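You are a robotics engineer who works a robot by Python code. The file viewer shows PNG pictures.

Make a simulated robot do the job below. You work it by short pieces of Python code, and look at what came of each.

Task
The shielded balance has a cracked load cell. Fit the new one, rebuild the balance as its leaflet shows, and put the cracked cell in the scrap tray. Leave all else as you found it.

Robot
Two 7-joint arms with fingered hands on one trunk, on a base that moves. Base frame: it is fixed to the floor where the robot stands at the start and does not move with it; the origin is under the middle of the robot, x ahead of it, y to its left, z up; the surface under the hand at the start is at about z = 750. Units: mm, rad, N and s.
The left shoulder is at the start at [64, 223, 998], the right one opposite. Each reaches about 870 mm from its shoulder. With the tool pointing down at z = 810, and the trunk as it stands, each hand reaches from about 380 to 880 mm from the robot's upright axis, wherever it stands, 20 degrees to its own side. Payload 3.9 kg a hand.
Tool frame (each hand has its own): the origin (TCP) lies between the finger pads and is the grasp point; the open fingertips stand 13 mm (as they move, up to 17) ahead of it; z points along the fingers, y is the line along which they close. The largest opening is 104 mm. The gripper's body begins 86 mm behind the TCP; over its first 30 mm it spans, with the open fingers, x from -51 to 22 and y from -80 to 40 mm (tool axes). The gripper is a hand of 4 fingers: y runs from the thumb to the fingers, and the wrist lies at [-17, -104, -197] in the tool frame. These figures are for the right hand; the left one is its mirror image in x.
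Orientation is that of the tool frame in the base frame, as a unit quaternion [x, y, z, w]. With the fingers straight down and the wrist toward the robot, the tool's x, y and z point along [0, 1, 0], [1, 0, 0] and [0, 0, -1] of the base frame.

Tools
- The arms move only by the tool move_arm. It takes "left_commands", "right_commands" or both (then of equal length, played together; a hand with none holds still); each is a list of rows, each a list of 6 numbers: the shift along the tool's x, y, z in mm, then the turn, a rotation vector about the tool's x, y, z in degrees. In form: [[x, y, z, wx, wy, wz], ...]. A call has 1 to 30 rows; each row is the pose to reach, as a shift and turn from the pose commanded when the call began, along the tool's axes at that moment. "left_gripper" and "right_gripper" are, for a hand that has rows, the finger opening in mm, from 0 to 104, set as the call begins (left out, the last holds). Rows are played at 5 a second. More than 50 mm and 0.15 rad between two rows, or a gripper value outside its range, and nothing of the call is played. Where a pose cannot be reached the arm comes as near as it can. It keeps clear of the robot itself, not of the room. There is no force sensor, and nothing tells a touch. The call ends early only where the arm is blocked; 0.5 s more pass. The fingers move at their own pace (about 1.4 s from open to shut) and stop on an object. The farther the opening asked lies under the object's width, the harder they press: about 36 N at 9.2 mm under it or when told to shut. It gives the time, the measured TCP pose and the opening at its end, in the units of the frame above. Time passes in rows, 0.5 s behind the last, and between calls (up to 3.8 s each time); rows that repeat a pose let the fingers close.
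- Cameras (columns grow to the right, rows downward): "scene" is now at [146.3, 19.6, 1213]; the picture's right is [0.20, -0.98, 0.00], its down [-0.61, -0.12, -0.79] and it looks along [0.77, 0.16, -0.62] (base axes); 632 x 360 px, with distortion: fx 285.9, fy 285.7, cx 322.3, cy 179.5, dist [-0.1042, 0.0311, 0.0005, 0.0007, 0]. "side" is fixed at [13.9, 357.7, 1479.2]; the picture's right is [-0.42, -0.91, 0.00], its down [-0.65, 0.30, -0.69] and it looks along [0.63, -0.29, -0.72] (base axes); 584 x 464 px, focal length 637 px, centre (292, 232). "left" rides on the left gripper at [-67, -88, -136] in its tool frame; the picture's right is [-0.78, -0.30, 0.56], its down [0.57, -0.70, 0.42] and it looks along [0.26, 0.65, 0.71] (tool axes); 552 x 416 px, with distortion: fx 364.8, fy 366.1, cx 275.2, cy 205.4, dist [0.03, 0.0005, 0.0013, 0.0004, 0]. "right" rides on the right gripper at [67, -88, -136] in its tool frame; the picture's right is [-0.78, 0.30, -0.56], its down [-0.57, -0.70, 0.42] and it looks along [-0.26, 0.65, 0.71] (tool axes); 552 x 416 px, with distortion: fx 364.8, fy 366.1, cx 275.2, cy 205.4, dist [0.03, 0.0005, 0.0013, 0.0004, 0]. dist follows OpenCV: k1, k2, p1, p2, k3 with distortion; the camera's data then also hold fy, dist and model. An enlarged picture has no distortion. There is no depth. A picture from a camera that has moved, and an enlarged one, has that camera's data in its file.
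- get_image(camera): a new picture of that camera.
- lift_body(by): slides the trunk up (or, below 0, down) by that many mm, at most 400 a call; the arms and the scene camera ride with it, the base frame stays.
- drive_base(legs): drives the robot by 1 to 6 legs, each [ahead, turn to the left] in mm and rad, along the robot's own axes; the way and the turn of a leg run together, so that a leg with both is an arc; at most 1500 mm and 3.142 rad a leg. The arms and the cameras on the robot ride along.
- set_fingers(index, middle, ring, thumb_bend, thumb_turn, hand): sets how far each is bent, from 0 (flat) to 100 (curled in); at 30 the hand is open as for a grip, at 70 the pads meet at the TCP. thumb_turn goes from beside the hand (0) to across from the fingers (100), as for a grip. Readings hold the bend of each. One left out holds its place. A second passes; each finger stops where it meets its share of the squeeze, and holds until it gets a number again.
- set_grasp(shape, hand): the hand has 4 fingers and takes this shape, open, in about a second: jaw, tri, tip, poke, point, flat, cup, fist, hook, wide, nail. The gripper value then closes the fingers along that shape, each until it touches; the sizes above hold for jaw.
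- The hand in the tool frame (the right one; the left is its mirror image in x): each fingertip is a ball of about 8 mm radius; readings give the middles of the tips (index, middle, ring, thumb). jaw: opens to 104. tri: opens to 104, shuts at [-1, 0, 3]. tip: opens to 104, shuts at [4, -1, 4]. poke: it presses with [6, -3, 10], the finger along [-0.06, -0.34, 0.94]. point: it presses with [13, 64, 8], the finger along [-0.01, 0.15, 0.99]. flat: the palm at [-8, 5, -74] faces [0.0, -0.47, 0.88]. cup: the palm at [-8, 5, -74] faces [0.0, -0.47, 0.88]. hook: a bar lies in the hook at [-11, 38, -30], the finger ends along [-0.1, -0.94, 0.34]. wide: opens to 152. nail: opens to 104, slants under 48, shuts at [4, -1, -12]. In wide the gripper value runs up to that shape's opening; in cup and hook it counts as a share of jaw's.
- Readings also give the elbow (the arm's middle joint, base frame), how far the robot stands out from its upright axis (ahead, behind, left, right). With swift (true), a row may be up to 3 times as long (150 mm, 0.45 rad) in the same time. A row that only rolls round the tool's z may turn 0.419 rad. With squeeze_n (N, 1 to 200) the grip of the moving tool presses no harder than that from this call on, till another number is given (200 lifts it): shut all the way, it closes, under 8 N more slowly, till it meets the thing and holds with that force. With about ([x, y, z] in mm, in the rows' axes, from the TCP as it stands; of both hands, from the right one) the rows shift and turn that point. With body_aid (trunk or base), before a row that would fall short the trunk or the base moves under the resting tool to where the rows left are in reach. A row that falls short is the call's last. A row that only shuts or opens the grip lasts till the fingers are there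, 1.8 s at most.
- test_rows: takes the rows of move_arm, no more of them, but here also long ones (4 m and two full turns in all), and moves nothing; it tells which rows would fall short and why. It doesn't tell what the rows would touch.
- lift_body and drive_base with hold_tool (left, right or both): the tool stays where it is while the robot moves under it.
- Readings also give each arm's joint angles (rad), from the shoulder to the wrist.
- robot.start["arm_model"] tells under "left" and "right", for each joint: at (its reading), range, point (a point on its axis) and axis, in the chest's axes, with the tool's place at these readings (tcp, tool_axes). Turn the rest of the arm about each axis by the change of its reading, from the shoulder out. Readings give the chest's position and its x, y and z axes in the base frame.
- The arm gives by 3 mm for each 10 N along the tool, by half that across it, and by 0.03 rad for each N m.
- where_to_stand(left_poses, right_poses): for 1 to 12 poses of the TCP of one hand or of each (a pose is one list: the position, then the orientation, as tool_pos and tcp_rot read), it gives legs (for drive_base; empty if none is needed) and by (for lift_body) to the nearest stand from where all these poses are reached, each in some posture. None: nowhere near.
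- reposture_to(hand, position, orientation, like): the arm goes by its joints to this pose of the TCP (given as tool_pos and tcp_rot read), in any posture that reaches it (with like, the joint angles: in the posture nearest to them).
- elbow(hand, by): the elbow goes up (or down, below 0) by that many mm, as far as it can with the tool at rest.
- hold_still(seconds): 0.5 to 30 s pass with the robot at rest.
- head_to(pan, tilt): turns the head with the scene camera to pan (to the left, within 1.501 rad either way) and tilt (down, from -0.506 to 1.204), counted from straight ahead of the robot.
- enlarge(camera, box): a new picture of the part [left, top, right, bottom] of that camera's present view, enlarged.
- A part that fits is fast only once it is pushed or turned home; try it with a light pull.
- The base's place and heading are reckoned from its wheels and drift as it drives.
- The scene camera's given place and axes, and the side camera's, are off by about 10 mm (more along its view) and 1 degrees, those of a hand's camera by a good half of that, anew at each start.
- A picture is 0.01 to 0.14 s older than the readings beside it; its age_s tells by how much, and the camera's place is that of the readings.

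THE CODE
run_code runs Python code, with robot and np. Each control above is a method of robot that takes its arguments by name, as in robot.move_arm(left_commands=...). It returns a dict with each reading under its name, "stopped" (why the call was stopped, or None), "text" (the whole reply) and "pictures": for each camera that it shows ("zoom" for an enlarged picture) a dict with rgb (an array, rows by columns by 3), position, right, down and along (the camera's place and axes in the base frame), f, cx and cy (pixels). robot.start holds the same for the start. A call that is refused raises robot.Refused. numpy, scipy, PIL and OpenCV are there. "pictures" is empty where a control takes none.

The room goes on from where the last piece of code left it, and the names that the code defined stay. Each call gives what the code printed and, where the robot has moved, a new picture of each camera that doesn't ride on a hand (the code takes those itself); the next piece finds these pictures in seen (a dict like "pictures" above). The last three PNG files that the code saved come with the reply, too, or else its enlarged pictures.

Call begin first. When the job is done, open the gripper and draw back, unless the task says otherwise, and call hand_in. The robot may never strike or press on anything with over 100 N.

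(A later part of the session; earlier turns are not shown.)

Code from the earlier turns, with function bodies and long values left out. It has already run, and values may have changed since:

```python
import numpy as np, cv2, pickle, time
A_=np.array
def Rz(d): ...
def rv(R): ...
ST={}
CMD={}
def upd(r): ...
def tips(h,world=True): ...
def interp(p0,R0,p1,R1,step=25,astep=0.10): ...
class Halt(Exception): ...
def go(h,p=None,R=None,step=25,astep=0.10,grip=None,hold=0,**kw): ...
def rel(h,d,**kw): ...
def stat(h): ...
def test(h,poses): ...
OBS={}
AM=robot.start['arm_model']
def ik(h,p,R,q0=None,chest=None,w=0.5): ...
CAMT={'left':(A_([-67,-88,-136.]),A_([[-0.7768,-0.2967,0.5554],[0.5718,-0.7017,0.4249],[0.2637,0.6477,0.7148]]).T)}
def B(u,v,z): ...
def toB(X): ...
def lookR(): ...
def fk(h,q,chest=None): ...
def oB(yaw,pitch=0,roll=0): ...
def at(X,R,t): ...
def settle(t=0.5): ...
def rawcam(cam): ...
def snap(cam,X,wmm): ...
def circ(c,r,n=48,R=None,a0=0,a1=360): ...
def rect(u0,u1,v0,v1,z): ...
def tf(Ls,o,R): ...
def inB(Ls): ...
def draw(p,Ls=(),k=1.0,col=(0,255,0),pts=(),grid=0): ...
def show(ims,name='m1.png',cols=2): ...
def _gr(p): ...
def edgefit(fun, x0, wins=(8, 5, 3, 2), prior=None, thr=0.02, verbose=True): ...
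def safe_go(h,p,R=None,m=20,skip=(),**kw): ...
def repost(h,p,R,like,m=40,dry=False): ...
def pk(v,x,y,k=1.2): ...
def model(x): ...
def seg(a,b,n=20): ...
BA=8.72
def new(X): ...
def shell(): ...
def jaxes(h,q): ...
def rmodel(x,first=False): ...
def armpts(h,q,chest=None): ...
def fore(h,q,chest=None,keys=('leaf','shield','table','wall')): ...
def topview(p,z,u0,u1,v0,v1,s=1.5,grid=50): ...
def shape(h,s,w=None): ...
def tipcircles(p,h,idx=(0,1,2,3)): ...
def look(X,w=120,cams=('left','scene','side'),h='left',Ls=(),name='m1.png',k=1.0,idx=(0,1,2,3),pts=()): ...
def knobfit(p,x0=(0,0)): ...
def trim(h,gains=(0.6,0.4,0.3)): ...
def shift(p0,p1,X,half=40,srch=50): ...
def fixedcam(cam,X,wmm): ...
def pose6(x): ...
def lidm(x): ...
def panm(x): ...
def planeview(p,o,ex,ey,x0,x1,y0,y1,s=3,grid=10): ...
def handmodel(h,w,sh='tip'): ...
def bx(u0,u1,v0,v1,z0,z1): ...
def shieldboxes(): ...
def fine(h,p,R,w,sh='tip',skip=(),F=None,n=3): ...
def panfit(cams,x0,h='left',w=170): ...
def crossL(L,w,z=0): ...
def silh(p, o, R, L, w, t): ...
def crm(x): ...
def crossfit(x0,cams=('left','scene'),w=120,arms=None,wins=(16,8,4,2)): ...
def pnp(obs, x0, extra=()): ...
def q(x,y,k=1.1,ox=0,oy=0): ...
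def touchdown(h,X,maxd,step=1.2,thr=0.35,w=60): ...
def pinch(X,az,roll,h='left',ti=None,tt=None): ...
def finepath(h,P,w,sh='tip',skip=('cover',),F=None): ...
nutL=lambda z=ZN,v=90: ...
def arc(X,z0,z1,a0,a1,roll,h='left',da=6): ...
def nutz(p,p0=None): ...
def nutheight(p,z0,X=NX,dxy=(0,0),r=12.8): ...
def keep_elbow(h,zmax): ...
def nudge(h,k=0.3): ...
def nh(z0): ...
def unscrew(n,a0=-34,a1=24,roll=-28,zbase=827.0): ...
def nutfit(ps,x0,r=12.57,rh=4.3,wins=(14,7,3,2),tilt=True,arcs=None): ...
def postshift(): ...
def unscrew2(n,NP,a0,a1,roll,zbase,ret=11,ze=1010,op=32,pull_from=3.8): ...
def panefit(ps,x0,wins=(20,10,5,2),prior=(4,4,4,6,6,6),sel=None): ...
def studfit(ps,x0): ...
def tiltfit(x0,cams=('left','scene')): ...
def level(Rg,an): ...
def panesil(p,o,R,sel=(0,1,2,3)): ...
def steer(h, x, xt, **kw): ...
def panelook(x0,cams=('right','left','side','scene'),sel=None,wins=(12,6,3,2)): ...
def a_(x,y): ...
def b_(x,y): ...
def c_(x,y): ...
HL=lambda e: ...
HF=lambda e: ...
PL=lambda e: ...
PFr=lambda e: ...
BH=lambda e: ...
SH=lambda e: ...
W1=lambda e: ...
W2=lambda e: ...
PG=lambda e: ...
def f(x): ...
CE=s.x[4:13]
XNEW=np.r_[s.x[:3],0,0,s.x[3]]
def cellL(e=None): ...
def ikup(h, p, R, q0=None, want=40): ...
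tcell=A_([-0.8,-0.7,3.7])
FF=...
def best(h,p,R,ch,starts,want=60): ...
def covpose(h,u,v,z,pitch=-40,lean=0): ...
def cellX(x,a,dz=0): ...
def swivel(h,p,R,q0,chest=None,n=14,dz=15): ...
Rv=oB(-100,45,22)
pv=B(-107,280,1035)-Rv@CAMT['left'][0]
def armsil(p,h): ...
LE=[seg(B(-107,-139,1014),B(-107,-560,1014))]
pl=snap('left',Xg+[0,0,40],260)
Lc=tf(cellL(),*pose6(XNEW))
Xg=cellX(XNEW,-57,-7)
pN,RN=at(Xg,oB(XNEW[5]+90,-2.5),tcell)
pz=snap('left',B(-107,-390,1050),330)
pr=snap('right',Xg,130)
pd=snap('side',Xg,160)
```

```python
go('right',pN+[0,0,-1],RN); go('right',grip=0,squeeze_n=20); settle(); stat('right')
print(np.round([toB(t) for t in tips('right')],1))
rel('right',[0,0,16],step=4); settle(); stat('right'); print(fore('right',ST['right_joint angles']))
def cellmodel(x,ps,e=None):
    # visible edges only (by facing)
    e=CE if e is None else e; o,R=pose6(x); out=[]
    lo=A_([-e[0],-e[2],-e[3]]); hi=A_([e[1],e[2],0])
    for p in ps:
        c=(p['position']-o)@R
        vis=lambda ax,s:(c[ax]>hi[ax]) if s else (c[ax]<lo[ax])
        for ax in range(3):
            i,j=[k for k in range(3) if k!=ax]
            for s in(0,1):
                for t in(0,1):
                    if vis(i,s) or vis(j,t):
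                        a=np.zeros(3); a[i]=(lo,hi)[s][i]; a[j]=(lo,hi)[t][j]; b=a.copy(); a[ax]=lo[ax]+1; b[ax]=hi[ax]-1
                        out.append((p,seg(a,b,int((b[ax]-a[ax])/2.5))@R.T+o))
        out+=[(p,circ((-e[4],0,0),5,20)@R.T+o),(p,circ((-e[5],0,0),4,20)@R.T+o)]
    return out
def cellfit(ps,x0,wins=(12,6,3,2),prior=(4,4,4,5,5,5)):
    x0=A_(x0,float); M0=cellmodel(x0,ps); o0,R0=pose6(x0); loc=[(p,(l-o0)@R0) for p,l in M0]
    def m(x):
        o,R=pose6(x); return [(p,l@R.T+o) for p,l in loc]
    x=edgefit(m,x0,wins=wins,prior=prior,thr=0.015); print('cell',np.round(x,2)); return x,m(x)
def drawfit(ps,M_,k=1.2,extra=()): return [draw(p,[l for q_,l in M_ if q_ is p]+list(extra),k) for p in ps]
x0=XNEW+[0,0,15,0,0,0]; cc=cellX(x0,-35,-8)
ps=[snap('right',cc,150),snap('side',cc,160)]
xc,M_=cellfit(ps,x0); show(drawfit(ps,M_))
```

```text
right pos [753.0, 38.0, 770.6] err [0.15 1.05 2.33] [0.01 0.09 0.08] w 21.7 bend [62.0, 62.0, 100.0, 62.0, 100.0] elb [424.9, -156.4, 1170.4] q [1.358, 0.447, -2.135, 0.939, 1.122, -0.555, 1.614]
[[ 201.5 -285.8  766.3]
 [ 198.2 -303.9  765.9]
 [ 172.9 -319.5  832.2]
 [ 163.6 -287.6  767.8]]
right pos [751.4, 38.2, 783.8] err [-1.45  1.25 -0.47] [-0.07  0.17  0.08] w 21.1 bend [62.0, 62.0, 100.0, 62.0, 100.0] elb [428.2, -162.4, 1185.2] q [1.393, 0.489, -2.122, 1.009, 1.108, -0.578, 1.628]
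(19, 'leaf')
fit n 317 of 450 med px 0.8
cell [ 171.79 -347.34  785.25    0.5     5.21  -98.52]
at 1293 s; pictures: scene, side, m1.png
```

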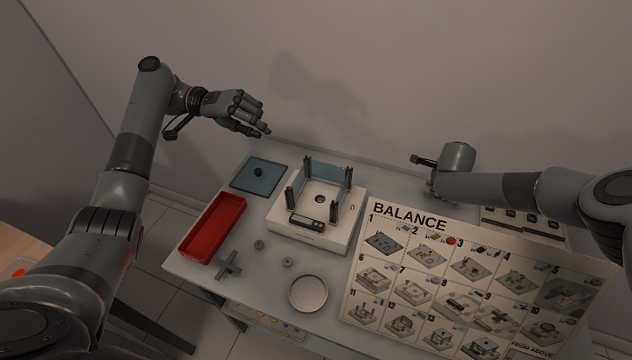

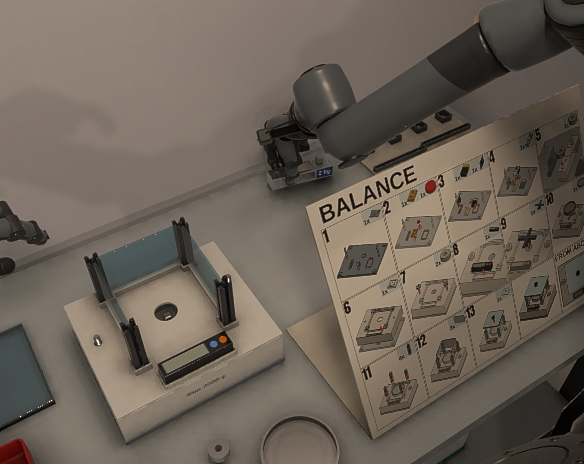

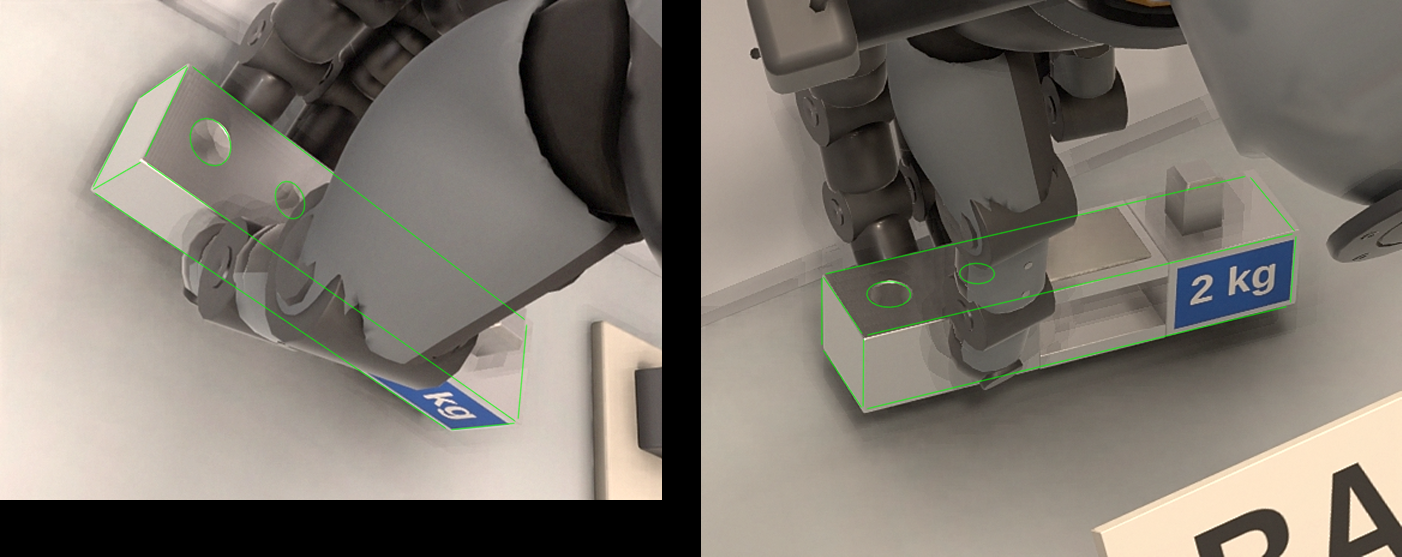

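```python
def inhand(h,x):
    o,R=pose6(x); p,Rh=CMD[h]; return Rh.T@(o-p),Rh.T@R
def handfor(ih,x):
    o,R=pose6(x); Rh=R@ih[1].T; return o-Rh@ih[0],Rh
def partpose(h,ih,pose=None):
    p,Rh=pose or CMD[h]; o=p+Rh@ih[0]; return np.r_[toB(o),np.degrees(rv(Rz(BA).T@Rh@ih[1]))]
IHN=inhand('right',xc); print('cell z axis',Rz(BA).T@pose6(xc)[1][:,2],'a axis',Rz(BA).T@pose6(xc)[1][:,0])
rel('right',[0,0,45],step=10); go('right',B(150,-280,930),step=15); stat('right')
safe_go('left',B(-40,270,1010),oB(-50,10)); stat('left')
def simpath(h,way,w=25,sh='tri',F=None,q0=None,skip=(),step=25):
    q_=A_(ST[h+'_joint angles'] if q0 is None else q0); cur=CMD[h]; rg=A_(AM[h]['range'])
    for p,R in way:
        cf=(999,''); ch=(999,''); me=0; ml=9
        for a,b in interp(*cur,p,R,step,0.12):
            q_,e=ik(h,a,b,q_); me=max(me,e); ml=min(ml,(q_-rg[:,0]).min(),(rg[:,1]-q_).min())
            cf=min(cf,fore(h,q_)); ch=min(ch,fine(h,a,b,w,sh,skip,F or FF,1)[0])
        print(np.round(toB(p)),'e',round(me,1),'lim',round(ml,2),'fore',cf,'hand',ch,np.round(q_,2),np.round(toB(fk(h,q_)[2][3]))); cur=(p,R)
    return q_
hd=8; XS=A_([-258+57*np.cos(np.radians(hd)),47+57*np.sin(np.radians(hd)),772.3,0,0,hd])
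pS,RS=handfor(IHN,XS); print(toB(pS))
way=[(B(80,-130,975),oB(35,-2)),(B(-60,0,975),oB(85)),(B(-215,45,930),RS),(pS+[0,0,60],RS),(pS,RS)]
simpath('right',way); print(test('right',way))
```

```text
cell z axis [ 0.05 -0.07  1.  ] a axis [-0.15 -0.99 -0.06]
right pos [717.2, 44.9, 930.7] err [-3.02  1.17  0.7 ] [-0.07  0.17  0.08] w 21.0 bend [62.0, 62.0, 100.0, 62.0, 100.0] elb [426.2, -215.7, 1299.6] q [1.698, 0.792, -2.056, 1.525, 1.133, -0.796, 1.655]
left pos [447.8, 560.0, 1010.3] err [-1.23  1.44  0.3 ] [-0.17 -0.08  0.03] w 31.7 bend [57.0, 93.0, 95.0, 58.0, 100.0] elb [59.5, 494.9, 1093.1] q [0.375, 1.004, 0.138, 1.477, 1.635, -1.504, -0.901]
[-257.5    48.26  768.11]
[  80. -130.  975.] e 0.0 lim 0.52 fore (89, 'leaf') hand (55.9, 'wall') [ 1.81  0.7  -1.98  1.62  1.29 -0.55  1.05] [-179. -458. 1324.]
[-60.   0. 975.] e 0.0 lim 0.6 fore (97, 'leaf') hand (65.1, 'post1-1') [ 1.72  0.54 -1.69  1.65  1.76 -0.54  0.01] [-169. -415. 1294.]
[-215.   45.  930.] e 0.0 lim 0.61 fore (82, 'leaf') hand (62.2, 'post-11') [ 1.69  0.4  -1.77  1.91  1.15 -0.45  0.5 ] [-169. -380. 1272.]
[-257.   48.  828.] e 0.0 lim 0.62 fore (90, 'leaf') hand (47.4, 'cross') [ 1.38  0.26 -1.84  1.79  0.74 -0.5   0.64] [-178. -371. 1168.]
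[-257.   48.  768.] e 0.0 lim 0.59 fore (67, 'leaf') hand (10.0, 'cross') [ 1.25  0.19 -1.89  1.63  0.65 -0.45  0.62] [-194. -365. 1125.]
every row is in reach
right fingertips at the last pose, as now bent (base frame): [[255.0, 323.0, 764.0], [273.0, 328.0, 765.0], [294.0, 311.0, 834.0], [273.0, 290.0, 765.0]]
at 1299 s; pictures: scene, side
```

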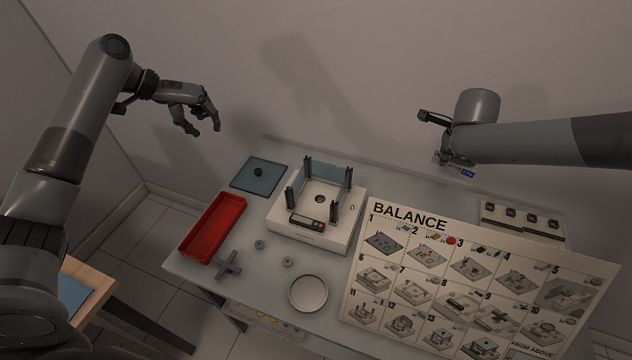

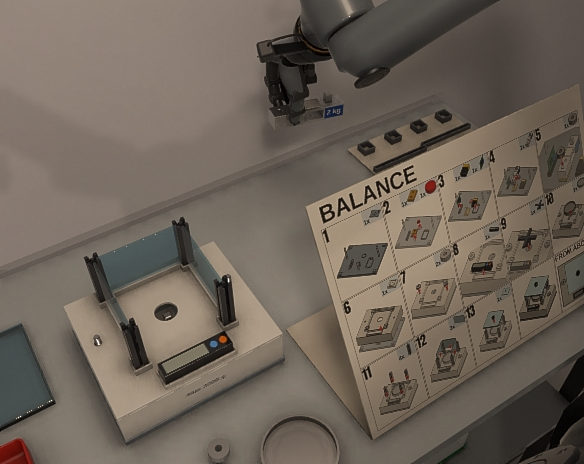

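```python
for p,R in way[:4]:
    go('right',p,R,step=20,astep=0.09); c=fore('right',ST['right_joint angles']); print(np.round(toB(p)),c,ST['right_width'],ST['right_joint angles'])
    if c[0]<25: raise Halt('fore')
go('right',pS+[0,0,22],RS,step=10); trim('right',(0.6,)); stat('right'); print(fore('right',ST['right_joint angles']))
x0=partpose('right',IHN); cc=cellX(x0,-35,-8); print(x0)
ps=[snap('right',cc,170),snap('scene',cc,200),snap('side',cc,200)]
xc,M_=cellfit(ps[:2],x0); show(drawfit(ps,M_))
```

```text
[  80. -130.  975.] (102, 'leaf') 21.0 [1.829, 0.698, -2.004, 1.632, 1.281, -0.531, 1.086]
[-60.   0. 975.] (100, 'leaf') 21.0 [1.756, 0.541, -1.716, 1.66, 1.785, -0.513, 0.016]
[-215.   45.  930.] (115, 'leaf') 20.9 [1.772, 0.384, -1.834, 1.902, 1.14, -0.382, 0.567]
[-257.   48.  828.] (90, 'leaf') 20.9 [1.445, 0.241, -1.876, 1.773, 0.73, -0.464, 0.717]
right pos [266.8, 306.8, 790.8] err [-0.86  0.39  0.69] [-0.11 -0.14 -0.01] w 20.9 bend [63.0, 62.0, 100.0, 62.0, 100.0] elb [403.4, -87.9, 1150.1] q [1.346, 0.208, -1.904, 1.691, 0.656, -0.445, 0.702]
(75, 'leaf')
[-201.55   54.93  794.3     0.     -0.      8.  ]
fit n 327 of 450 med px 0.55
cell [-200.45   54.97  794.04    1.83    1.      7.15]
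at 1311 s; pictures: scene, side, m1.png
```

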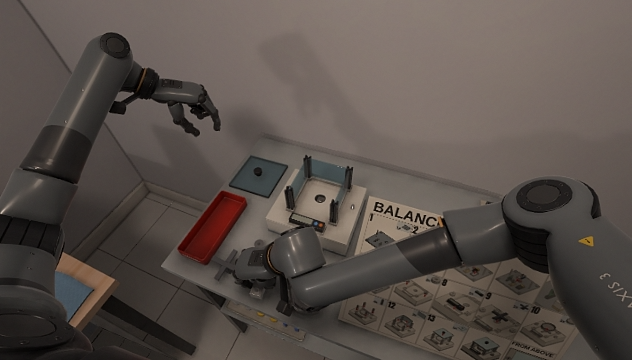

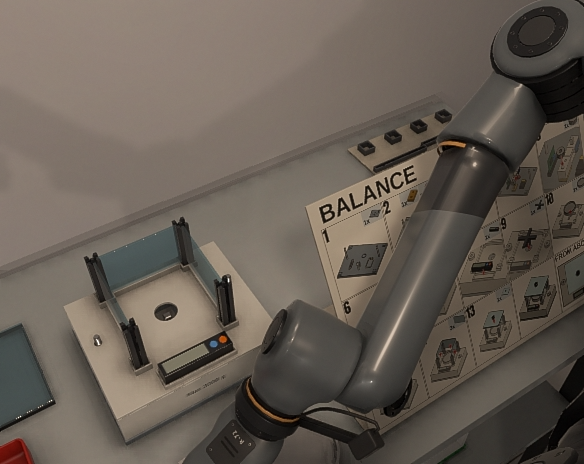

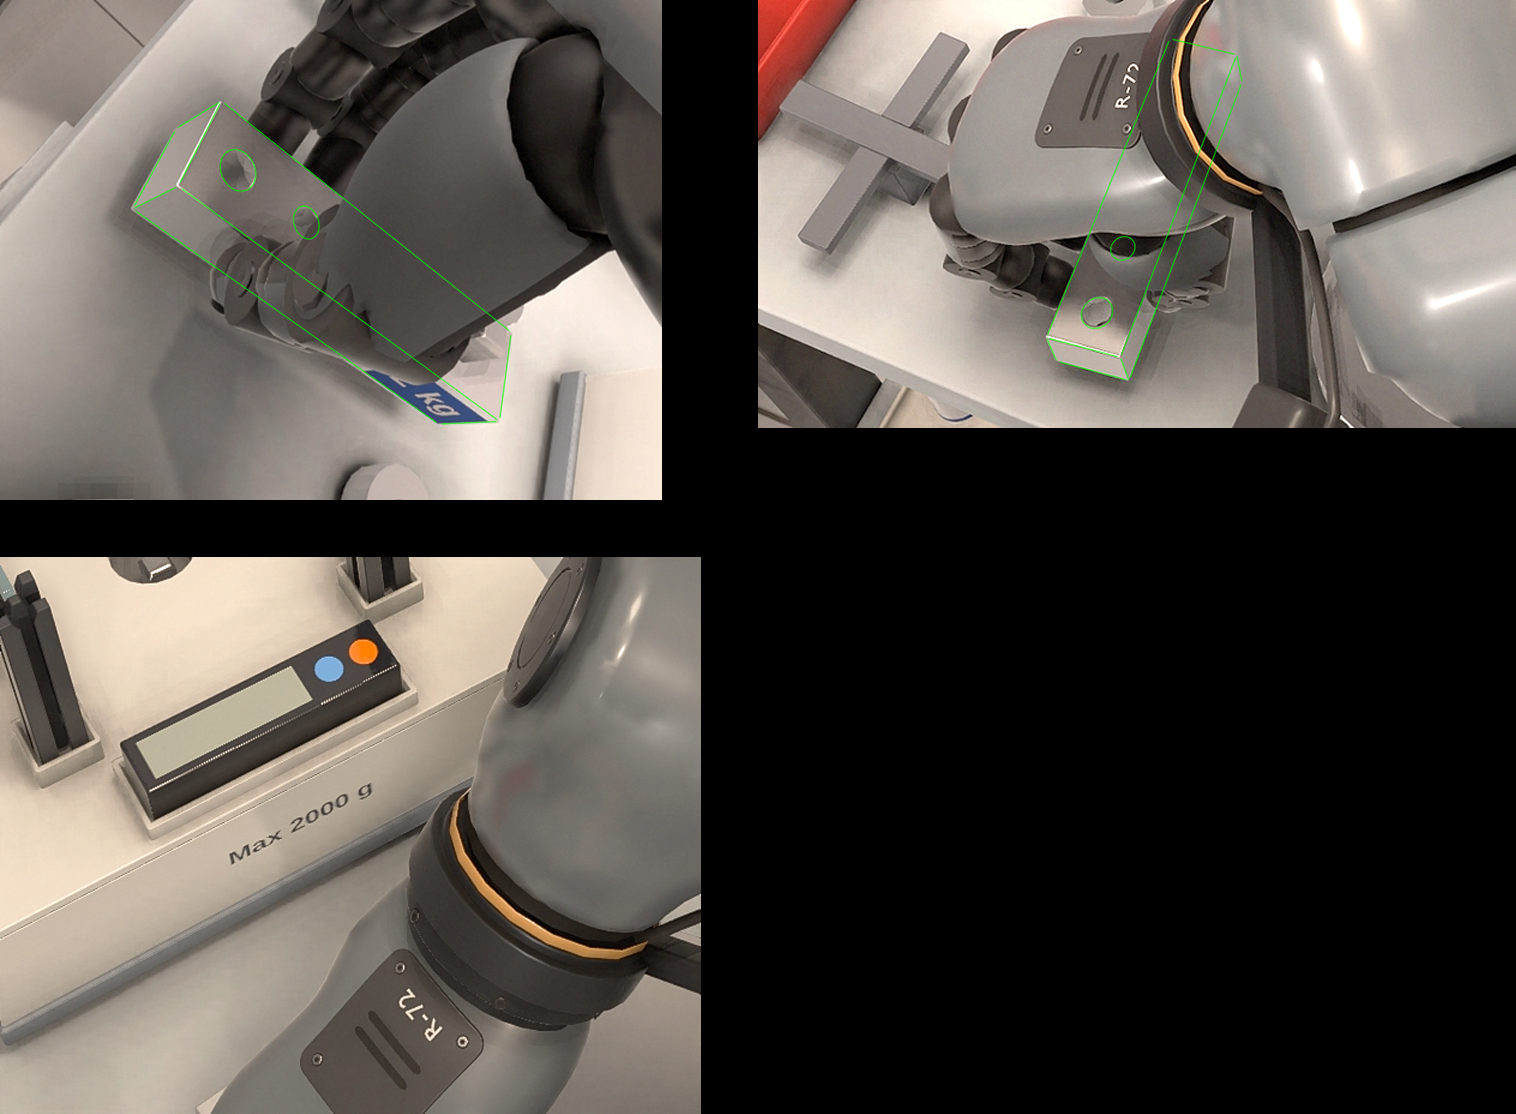

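```python
IHN=inhand('right',xc); XS=A_([-200,52,772.3,0,0,8.])
pS,RS=handfor(IHN,XS); print(fine('right',pS,RS,32,'tri',F=FF))
go('right',pS+[0,0,3.5],RS,step=5); settle()
print(touchdown('right',cellX(partpose('right',IHN),-76,0),7,step=1.2,thr=0.25,w=70)); stat('right')
```

```text
[(9.7, 'cross'), (12.6, 'pan'), (51.8, 'nutR')]
1.2 [268.5, 300.9, 771.6] [-0.16  0.23] 0.97
True
right pos [268.5, 300.9, 771.6] err [-0.39 -1.7   1.83] [-0.26  0.05  0.13] w 21.0 bend [63.0, 63.0, 100.0, 62.0, 100.0] elb [397.5, -82.1, 1144.0] q [1.337, 0.175, -1.937, 1.648, 0.668, -0.44, 0.675]
at 1314 s; pictures: scene, side, 1703_zoom.png, 1706_zoom.png
```

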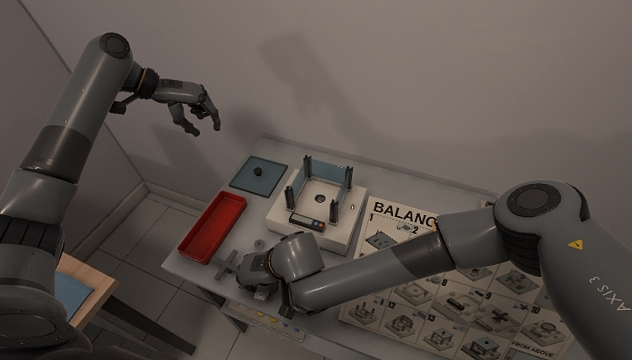

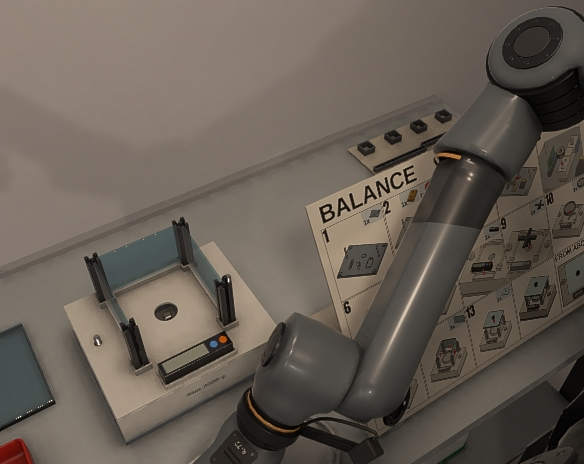

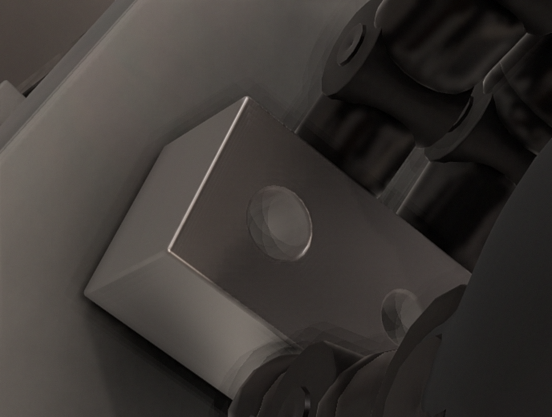

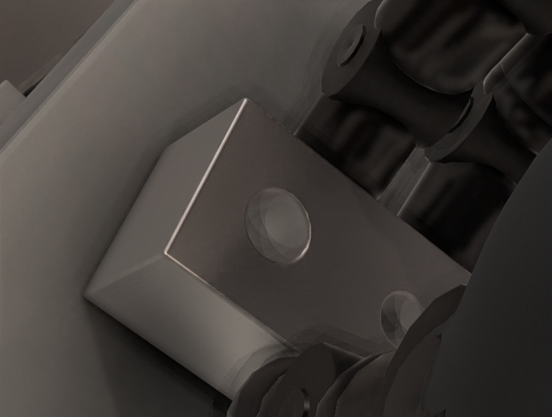

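```python
print(touchdown('right',cellX(partpose('right',IHN),-76,0),2.3,step=1.2,thr=0.6,w=70)); stat('right')
x0=XS.copy(); cc=cellX(x0,-45,-8)
ps=[snap('right',cc,150),snap('scene',cc,200)]
xc,M_=cellfit(ps,x0); show(drawfit(ps,M_))
```

```text
1.2 [269.6, 301.7, 768.7] [ 0.28 -0.08] 0.97
2.4 [269.5, 301.8, 768.5] [ 0.38 -0.15] 0.98
False
right pos [269.5, 301.8, 768.5] err [ 0.61 -0.8   1.13] [-0.26  0.05  0.24] w 21.1 bend [63.0, 63.0, 100.0, 62.0, 100.0] elb [396.8, -78.3, 1143.7] q [1.335, 0.173, -1.939, 1.641, 0.67, -0.438, 0.674]
fit n 323 of 450 med px 0.6
cell [-198.54   50.76  772.98    0.21    0.08    7.55]
at 1317 s; pictures: scene, side, m1.png
```

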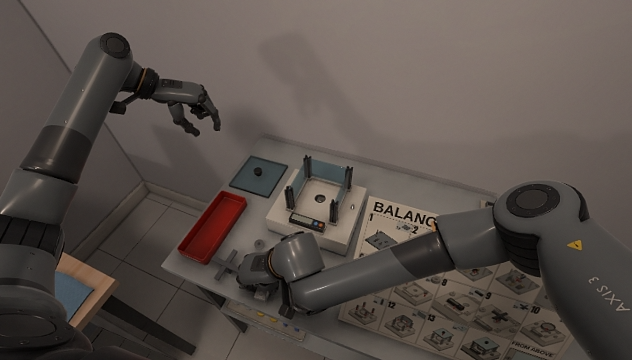

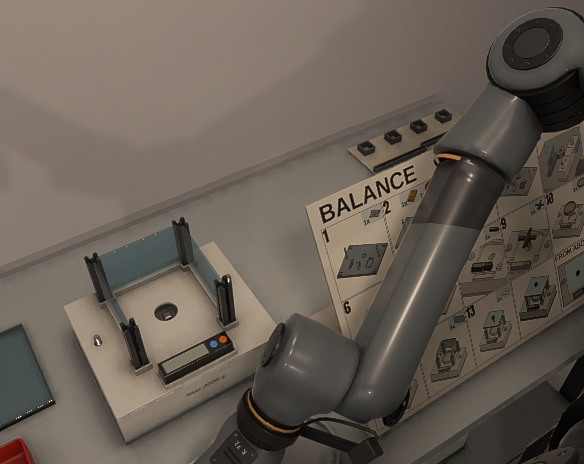

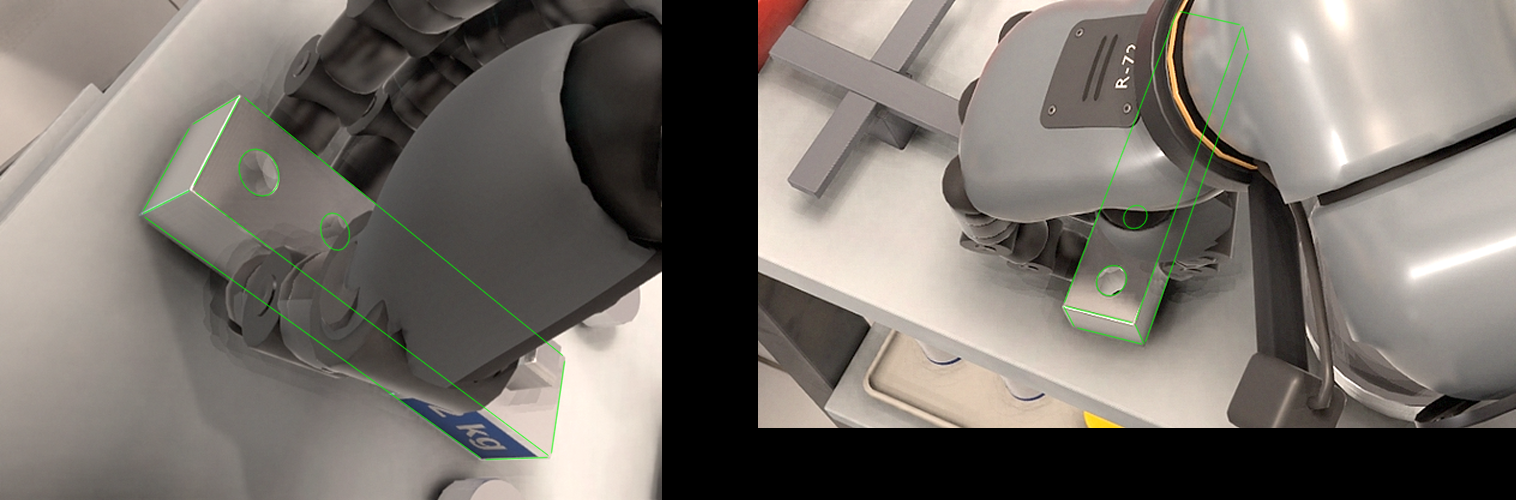

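```python
go('right',grip=32,hold=2); rel('right',[0,0,25],step=6); rel('right',[0,0,60],step=15); go('right',B(-215,45,930),step=20); stat('right')
ps=[snap('right',cellX(XS,-35,-8),220)]
XS,M_=cellfit(ps,np.r_[xc[:2],772.6,0,0,xc[5]],prior=(4,4,.05,.05,.05,5)); show(drawfit(ps,M_))
OBS['newcell']=(cellX(XS,-31.5,-3),Rz(BA+XS[5]),A_([55,13,18.])); FF['newcell']=OBS['newcell']
rg=A_(AM['right']['range'])
for nm,a in(('c0',(0,0,795)),('c2',(55,-245,784))):
  for pit,lean in((-40,0),(-40,10),(-40,-10),(-30,0)):
    p,R=covpose('right',*a,pitch=pit,lean=lean)
    for q0_ in (A_([1.1,0.4,-1.2,1.3,1.1,-1.5,2.6]),A_([1.1,0.4,-1.2,1.3,-2.0,1.5,-0.5])):
        o=swivel('right',p,R,q0_,None,n=7,dz=25)
        print(nm,pit,lean,[(a_,b_) for a_,b_,e,_ in o if e<1.5],o[0][3],o[min(3,len(o)-1)][3])
```

```text
right pos [308.6, 307.4, 930.9] err [-1.56 -2.23  0.9 ] [-0.13 -0.05  0.13] w 31.7 bend [57.0, 58.0, 95.0, 58.0, 100.0] elb [411.9, -91.5, 1296.0] q [1.792, 0.37, -1.836, 1.906, 1.182, -0.407, 0.532]
fit n 221 of 225 med px 0.46
cell [-199.37   50.78  772.6     1.64   -0.01    7.55]
c0 -40 0 [(1099, 9), (1124, 14), (1149, 17), (1174, 20), (1199, 24), (1224, 26), (1249, 28)] [ 1.06  0.27 -1.17  1.29  1.09 -1.45  2.84] [ 1.34  0.36 -1.54  1.32  1.45 -1.19  2.92]
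c0 -40 0 [(1121, 30), (1146, 45), (1171, 53), (1196, 53), (1221, 53), (1246, 53), (1270, 53)] [ 1.14  0.27 -1.12  0.91 -1.96  1.38 -0.66] [ 1.45  0.31 -1.73  0.91 -1.33  1.09 -0.64]
c0 -40 10 [(1112, 25), (1137, 35), (1162, 44), (1187, 50), (1212, 54), (1237, 60), (1254, 66)] [ 1.13  0.17 -1.11  1.01  1.26 -1.51  2.66] [ 1.43  0.24 -1.61  1.02  1.8  -1.23  2.68]
c0 -40 10 [(1129, 34), (1154, 49), (1178, 62), (1203, 73), (1228, 79)] [ 1.19  0.13 -1.04  0.57 -1.86  1.46 -0.86] [ 1.55  0.15 -2.15  0.64 -0.67  1.14 -0.94]
c0 -40 -10 [(1084, -5)] [ 0.99  0.33 -1.23  1.47  0.87 -1.42  2.97] [ 1.03  0.34 -1.26  1.47  0.92 -1.39  2.97]
c0 -40 -10 [(1119, 19), (1144, 19), (1169, 19), (1194, 19), (1219, 19), (1244, 19), (1269, 19)] [ 1.12  0.34 -1.18  1.14 -2.1   1.31 -0.47] [ 1.42  0.38 -1.64  1.12 -1.67  1.05 -0.39]
c0 -30 0 [(1112, 8), (1137, 14), (1162, 21), (1187, 28), (1212, 34), (1237, 41), (1262, 52)] [ 1.15  0.12 -1.24  1.08  1.1  -1.54  2.83] [ 1.45  0.17 -1.67  1.11  1.58 -1.28  2.9 ]
c0 -30 0 [(1135, 36), (1160, 49), (1185, 59), (1209, 66), (1234, 70), (1246, 71)] [ 1.23  0.1  -1.16  0.68 -2.01  1.47 -0.67] [ 1.59  0.08 -2.08  0.69 -1.01  1.15 -0.68]
c2 -40 0 [(1113, 14), (1138, 24), (1163, 33), (1188, 40), (1213, 46), (1238, 51), (1263, 55)] [ 0.86  0.81 -1.05  1.53  1.2  -1.38  2.49] [ 1.18  0.92 -1.5   1.55  1.47 -1.12  2.56]
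c2 -40 0 [(1127, 29), (1152, 43), (1177, 57), (1202, 69), (1227, 80), (1252, 88), (1277, 93)] [ 0.93  0.81 -1.03  1.14 -1.83  1.33 -1.01] [ 1.27  0.88 -1.66  1.15 -1.37  1.05 -1.  ]
c2 -40 10 [(1115, 25), (1140, 39), (1165, 52), (1190, 65), (1215, 75), (1240, 84), (1264, 93)] [ 0.94  0.69 -1.03  1.26  1.34 -1.52  2.35] [ 1.25  0.78 -1.54  1.27  1.73 -1.25  2.36]
c2 -40 10 [(1125, 32), (1149, 48), (1174, 63), (1199, 78), (1224, 90), (1249, 99), (1259, 101)] [ 1.    0.67 -1.01  0.84 -1.77  1.48 -1.16] [ 1.34  0.73 -1.83  0.87 -1.06  1.19 -1.2 ]
c2 -40 -10 [(1096, -9), (1121, -5), (1146, 0), (1171, 3), (1196, 5), (1221, 4), (1246, 4)] [ 0.73  0.87 -1.01  1.71  0.96 -1.3   2.6 ] [ 1.04  1.   -1.43  1.74  1.15 -1.06  2.74]
c2 -40 -10 [(1135, 26), (1160, 38), (1185, 49), (1210, 50), (1235, 50), (1259, 51), (1284, 51)] [ 0.89  0.92 -1.08  1.37 -1.94  1.17 -0.85] [ 1.25  0.98 -1.64  1.36 -1.61  0.91 -0.79]
c2 -30 0 [(1115, 10), (1140, 20), (1165, 29), (1190, 36), (1215, 41), (1240, 45), (1265, 48)] [ 0.94  0.73 -1.16  1.46  1.12 -1.48  2.58] [ 1.25  0.8  -1.6   1.49  1.41 -1.23  2.66]
c2 -30 0 [(1135, 37), (1160, 52), (1185, 66), (1210, 78), (1235, 88), (1260, 96), (1283, 96)] [ 1.02  0.72 -1.14  1.09 -1.93  1.41 -0.91] [ 1.36  0.75 -1.77  1.08 -1.44  1.13 -0.88]
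at 1322 s; pictures: scene, side, m1.png
```

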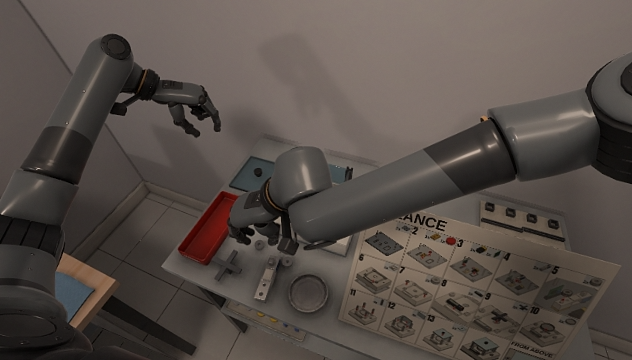

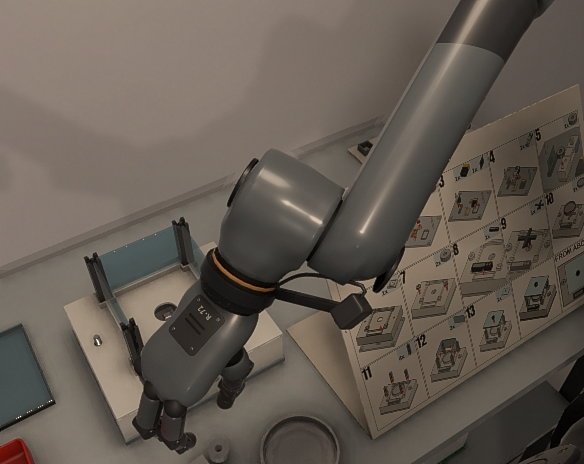

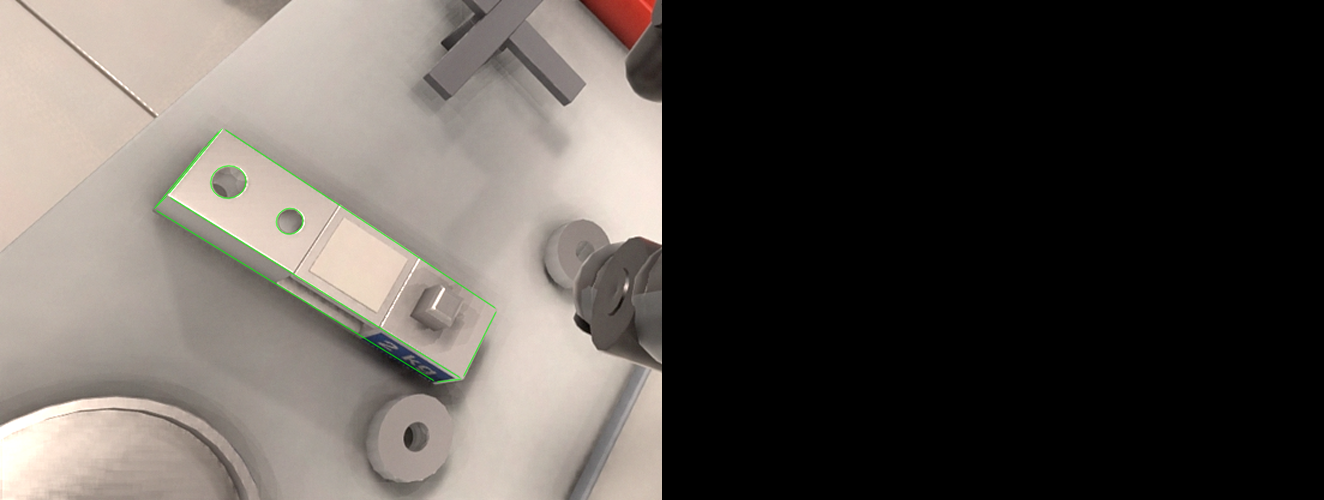

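```python
def armarm(ql,qr):
    a,ra=armpts('left',ql); b,rb=armpts('right',qr)
    return round(float((np.linalg.norm(a[:,None]-b[None],axis=2)-ra[:,None]-rb[None]).min()))
qL0=A_([0.8,0.4,-0.7,1.3,0.8,-1.6,2.2]); qR0=A_([1.35,0.22,-1.5,1.02,1.6,-1.3,2.67])
for pitR,pitL,leanL in((-40,-40,0),(-40,-40,10),(-45,-45,10),(-35,-35,10)):
  for nm,a in(('c0',(0,0,795)),('c1',(0,0,885)),('c1b',(60,-60,885)),('c2h',(62,-255,885)),('c2',(62,-255,784))):
    pr_,Rr=covpose('right',*a,pitch=pitR,lean=10); pl_,Rl_=covpose('left',*a,pitch=pitL,lean=leanL)
    qr,er=ik('right',pr_,Rr,qR0); ql,el=ik('left',pl_,Rl_,qL0)
    print(pitR,leanL,nm,'R',round(er,1),np.round(qr,2),fore('right',qr),round(fk('right',qr)[2][3][2]),'L',round(el,1),np.round(ql,2),fore('left',ql),round(fk('left',ql)[2][3][2]),'gap',armarm(ql,qr))
```

```text
-40 0 c0 R 0.0 [ 1.34  0.24 -1.47  1.03  1.64 -1.31  2.69] (45, 'leaf') 1166 L 0.0 [ 0.57  0.66 -0.56  1.53  0.9  -1.66  2.04] (71, 'shield') 1043 gap 50
-40 0 c1 R 0.0 [ 1.45  0.37 -1.39  1.21  1.71 -1.43  2.78] (109, 'leaf') 1211 L 0.0 [ 0.63  0.7  -0.45  1.66  0.97 -1.86  2.09] (158, 'shield') 1063 gap 56
-40 0 c1b R 0.0 [ 1.44  0.39 -1.38  1.01  1.73 -1.47  2.55] (111, 'wall') 1210 L 0.0 [ 0.85  0.53 -0.57  1.37  0.94 -1.8   2.1 ] (156, 'shield') 1084 gap 46
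-40 0 c2h R 0.0 [ 1.33  0.92 -1.4   1.4   1.76 -1.43  2.4 ] (110, 'wall') 1228 L 0.0 [ 1.02  0.18 -0.72  1.2   0.85 -1.77  2.36] (71, 'leaf') 1092 gap 52
-40 0 c2 R 0.0 [ 1.21  0.78 -1.47  1.23  1.69 -1.29  2.33] (62, 'leaf') 1180 L 0.0 [ 0.95  0.11 -0.81  1.    0.8  -1.54  2.29] (4, 'leaf') 1070 gap 46
-40 10 c0 R 0.0 [ 1.34  0.24 -1.47  1.03  1.64 -1.31  2.69] (45, 'leaf') 1166 L 0.0 [ 0.72  0.58 -0.6   1.28  0.97 -1.78  1.98] (69, 'shield') 1061 gap 47
-40 10 c1 R 0.0 [ 1.45  0.37 -1.39  1.21  1.71 -1.43  2.78] (109, 'leaf') 1211 L 0.0 [ 0.79  0.66 -0.53  1.43  1.08 -1.95  2.07] (156, 'shield') 1088 gap 53
-40 10 c1b R 0.0 [ 1.44  0.39 -1.38  1.01  1.73 -1.47  2.55] (111, 'wall') 1210 L 0.0 [ 1.01  0.44 -0.61  1.05  1.01 -1.88  2.02] (114, 'wall') 1114 gap 41
-40 10 c2h R 0.0 [ 1.33  0.92 -1.4   1.4   1.76 -1.43  2.4 ] (110, 'wall') 1228 L 0.0 [ 1.2   0.07 -0.7   0.81  0.98 -1.79  2.24] (87, 'leaf') 1136 gap 40
-40 10 c2 R 0.0 [ 1.21  0.78 -1.47  1.23  1.69 -1.29  2.33] (62, 'leaf') 1180 L 1.8 [ 1.34 -0.04 -1.31  0.37  1.55 -1.41  2.09] (42, 'leaf') 1152 gap 32
-45 10 c0 R 0.0 [ 1.31  0.33 -1.44  1.13  1.65 -1.25  2.7 ] (46, 'leaf') 1164 L 0.0 [ 0.71  0.59 -0.54  1.25  1.03 -1.77  1.94] (76, 'shield') 1061 gap 93
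-45 10 c1 R 0.0 [ 1.42  0.44 -1.36  1.3   1.72 -1.36  2.78] (106, 'leaf') 1208 L 0.0 [ 0.77  0.67 -0.48  1.41  1.13 -1.94  2.04] (161, 'shield') 1087 gap 99
-45 10 c1b R 0.0 [ 1.41  0.47 -1.35  1.1   1.75 -1.41  2.55] (111, 'wall') 1208 L 0.0 [ 1.    0.46 -0.55  1.04  1.06 -1.87  1.99] (115, 'wall') 1114 gap 87
-45 10 c2h R 0.0 [ 1.31  0.96 -1.38  1.41  1.82 -1.39  2.35] (110, 'wall') 1229 L 0.0 [ 1.15  0.12 -0.65  0.88  1.01 -1.79  2.24] (91, 'leaf') 1127 gap 85
-45 10 c2 R 0.0 [ 1.17  0.82 -1.42  1.25  1.73 -1.26  2.28] (62, 'leaf') 1177 L 0.0 [ 1.19 -0.02 -0.8   0.48  1.08 -1.51  2.07] (38, 'leaf') 1128 gap 76
-35 10 c0 R 0.0 [ 1.37  0.14 -1.49  0.9   1.64 -1.38  2.67] (41, 'leaf') 1165 L 0.0 [ 0.73  0.57 -0.65  1.29  0.92 -1.79  2.02] (62, 'shield') 1061 gap 2
-35 10 c1 R 0.0 [ 1.48  0.28 -1.42  1.1   1.71 -1.49  2.76] (113, 'leaf') 1212 L 0.0 [ 0.8   0.64 -0.57  1.44  1.   -1.98  2.08] (152, 'shield') 1085 gap 8
-35 10 c1b R 0.0 [ 1.47  0.3  -1.41  0.9   1.71 -1.53  2.54] (112, 'wall') 1210 L 0.0 [ 1.03  0.42 -0.66  1.05  0.96 -1.89  2.04] (115, 'wall') 1115 gap -5
-35 10 c2h R 0.0 [ 1.36  0.87 -1.45  1.39  1.72 -1.47  2.44] (110, 'wall') 1231 L 0.0 [ 1.25  0.02 -0.75  0.72  0.96 -1.79  2.23] (86, 'leaf') 1146 gap -4
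-35 10 c2 R 0.0 [ 1.24  0.73 -1.52  1.21  1.65 -1.32  2.38] (60, 'leaf') 1181 L 6.3 [ 1.35 -0.07 -1.41  0.36  1.57 -1.41  2.14] (38, 'leaf') 1152 gap -9
at 1322 s; pictures: none, as the robot has not moved
```

```python
def cov(h,u,v,z,out=0):
    s=1 if h=='left' else -1
    return covpose(h,u,v+s*out,z,pitch=-45,lean=10 if h=='right' else 7)
wayR=[(B(-90,0,985),oB(70)),(B(10,-70,990),oB(0,-10)),(B(20,-110,985),oB(-55,-30)),cov('right',10,0,925,25)]
simpath('right',wayR,w=100,sh='jaw'); print(test('right',wayR))
wayL=[(B(-20,220,990),oB(0,-10)),(B(0,160,980),oB(50,-30)),cov('left',0,0,915,35)]
simpath('left',wayL,w=100,sh='jaw'); print(test('left',wayL))
```

```text
[-90.   0. 985.] e 0.0 lim 0.61 fore (90, 'leaf') hand (67.2, 'post-11') [ 1.79  0.59 -1.79  1.86  1.23 -0.52  0.79] [-173. -424. 1316.]
[ 10. -70. 990.] e 0.0 lim 0.66 fore (95, 'leaf') hand (63.8, 'leaf') [ 1.8   0.51 -1.77  1.63  1.33 -1.13  1.7 ] [-173. -401. 1315.]
[  20. -110.  985.] e 0.0 lim 0.66 fore (123, 'leaf') hand (69.0, 'post1-1') [ 1.72  0.55 -1.65  1.45  1.73 -1.34  2.27] [-169. -416. 1296.]
[ 20. -87. 974.] e 0.0 lim 0.29 fore (137, 'leaf') hand (63.9, 'post1-1') [ 1.62  0.55 -1.55  1.34  1.97 -1.28  2.72] [-165. -425. 1271.]
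right hand would fall short: row 4 (row 4: joint 7 at its end (1 is at the shoulder); short by 2.0 mm and 0.524 rad; another posture of the arm reaches the last pose; with body_aid the robot looks for a place from which the rows are in reach)
right fingertips at the last pose, as now bent (base frame): [[569.0, 201.0, 953.0], [549.0, 198.0, 957.0], [544.0, 178.0, 1021.0], [561.0, 234.0, 989.0]]
[-20. 220. 990.] e 0.0 lim 0.56 fore (265, 'shield') hand (157.0, 'post11') [ 0.41  1.01 -0.19  1.8   0.97 -1.45  0.31] [-424.  259. 1095.]
[ -0. 160. 980.] e 0.0 lim 0.12 fore (213, 'wall') hand (117.6, 'post-11') [ 0.69  0.77 -0.35  1.54  0.85 -1.89  1.18] [-340.  206. 1090.]
[  7.  97. 965.] e 0.0 lim 0.03 fore (188, 'wall') hand (70.8, 'paneL') [ 0.75  0.72 -0.38  1.46  1.12 -1.98  1.99] [-324.  191. 1091.]
every row is in reach
left fingertips at the last pose, as now bent (base frame): [[526.0, 409.0, 944.0], [510.0, 423.0, 1001.0], [492.0, 424.0, 1011.0], [526.0, 374.0, 981.0]]
at 1322 s; pictures: scene, side
```

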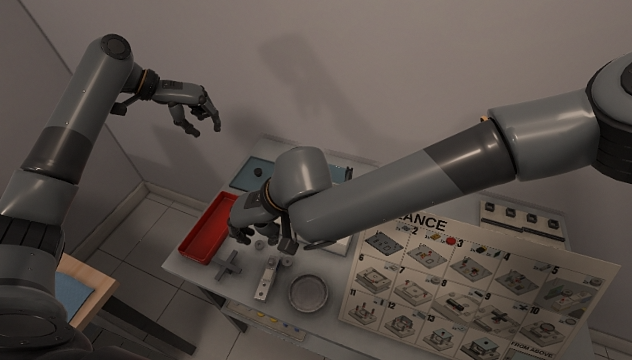

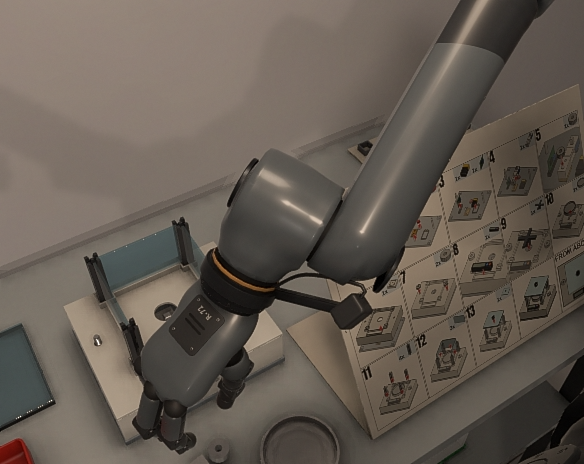

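```python
for p,R in wayR[:3]:
    go('right',p,R,step=20,astep=0.10); c=fore('right',ST['right_joint angles']); print(np.round(toB(p)),c,ST['right_joint angles'],ST['right_elbow'])
    if c[0]<25: raise Halt('fore')
print(test('right',wayR[3:])); P=interp(*CMD['right'],*wayR[3],20,0.08); print(len(P),test('right',P))
simpath('right',wayR[3:],w=100,sh='jaw')
print(ST["right joints allow a turn about the tool's z of"])
```

```text
[-90.   0. 985.] (93, 'leaf') [1.782, 0.595, -1.787, 1.869, 1.225, -0.52, 0.792] [422.5, -151.4, 1313.7]
[ 10. -70. 990.] (122, 'leaf') [1.808, 0.517, -1.763, 1.632, 1.34, -1.127, 1.691] [419.3, -124.3, 1313.5]
[  20. -110.  985.] (139, 'leaf') [1.719, 0.55, -1.649, 1.452, 1.735, -1.349, 2.267] [426.9, -143.5, 1296.3]
every row is in reach
right fingertips at the last pose, as now bent (base frame): [[569.0, 201.0, 953.0], [549.0, 199.0, 957.0], [544.0, 178.0, 1021.0], [561.0, 234.0, 989.0]]
9 every row is in reach
right fingertips at the last pose, as now bent (base frame): [[569.0, 201.0, 953.0], [549.0, 199.0, 957.0], [544.0, 178.0, 1021.0], [561.0, 234.0, 989.0]]
[ 20. -87. 974.] e 0.0 lim 0.29 fore (137, 'leaf') hand (63.9, 'post1-1') [ 1.62  0.55 -1.55  1.34  1.98 -1.29  2.71] [-167. -425. 1270.]
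[0.873, -1.571]
at 1330 s; pictures: scene, side
```

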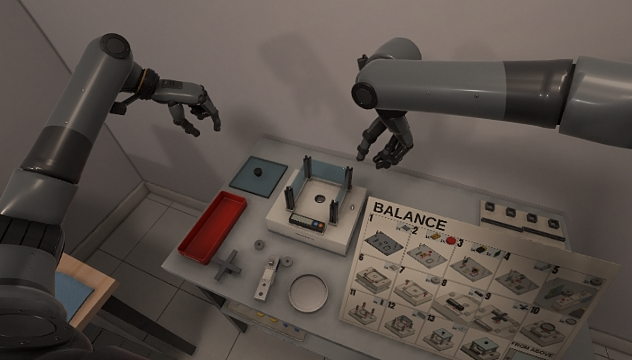

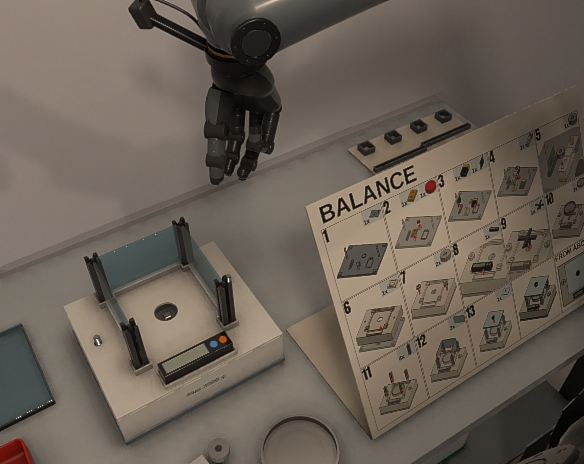

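```python
go('right',*wayR[3],step=20,astep=0.09); stat('right')
upd(robot.set_grasp(shape='flat',hand='right')); print(ST['right_bend'],ST['right_fingertips'])
upd(robot.set_fingers(index=20,middle=20,ring=20,hand='right')); settle(); print(ST['right_bend'],ST['right_fingertips'])
for p,R in wayL: 
    go('left',p,R,step=20,astep=0.09); print(ST['left_joint angles'],ST['left_elbow'],armarm(ST['left_joint angles'],ST['right_joint angles']))
upd(robot.set_grasp(shape='flat',hand='left')); upd(robot.set_fingers(index=20,middle=20,ring=20,hand='left')); settle(); print(ST['left_bend'],ST['left_fingertips'])
pr=rawcam('right'); pl=rawcam('left')
PK=(55,-255)
Lp=inB(rect(PK[0]-108,PK[0]+78,PK[1]-108,PK[1]+108,751))
show([draw(pr,Lp+inB(rect(-108,78,-108,108,816)),1.5),draw(pl,inB(rect(-108,78,-108,108,816)),1.5),draw(rawcam('side'),Lp,1.4),draw(rawcam('scene'),Lp,1.3)])
for h in('left','right'): print(np.round([toB(t) for t in tips(h)],1))
```

```text
right pos [561.5, 213.8, 973.3] err [-0.69 -1.4  -0.62] [ 0.1  -0.16 -0.29] w 31.7 bend [57.0, 58.0, 95.0, 58.0, 100.0] elb [430.7, -149.3, 1266.9] q [1.616, 0.56, -1.548, 1.361, 1.963, -1.281, 2.728]
[3.0, 4.0, 5.0, 36.0, 5.0] [[15.4, 93.0, -21.8], [-11.0, 100.2, -14.5], [-37.8, 91.0, -17.5], [45.9, 52.5, -44.9]]
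[20.0, 18.0, 20.0, 75.0, 1.0] [[13.6, 73.2, -3.5], [-11.3, 78.8, 0.3], [-36.5, 74.0, -4.8], [41.2, 54.3, -46.7]]
[0.412, 1.038, -0.211, 1.805, 0.995, -1.435, 0.328] [67.0, 493.5, 1104.8] 243
[0.709, 0.819, -0.389, 1.55, 0.906, -1.866, 1.208] [159.7, 460.6, 1099.6] 169
[0.833, 0.911, -0.616, 1.492, 1.361, -1.813, 2.054] [170.3, 469.2, 1135.5] 157
[20.0, 14.0, 20.0, 76.0, 0.0] [[-12.8, 72.4, -3.3], [11.2, 84.8, -1.9], [35.5, 72.3, -5.0], [-41.1, 55.6, -47.0]]
[[ 12.7 149.9 915. ]
 [-12.3 157.8 908.2]
 [-35.1 151.1 922. ]
 [ 46.  168.8 954.1]]
[[  23.8 -142.4  922.2]
 [  -1.1 -141.1  921.3]
 [ -25.4 -143.9  931.2]
 [  58.6 -159.5  960.7]]
at 1345 s; pictures: scene, side, m1.png
```

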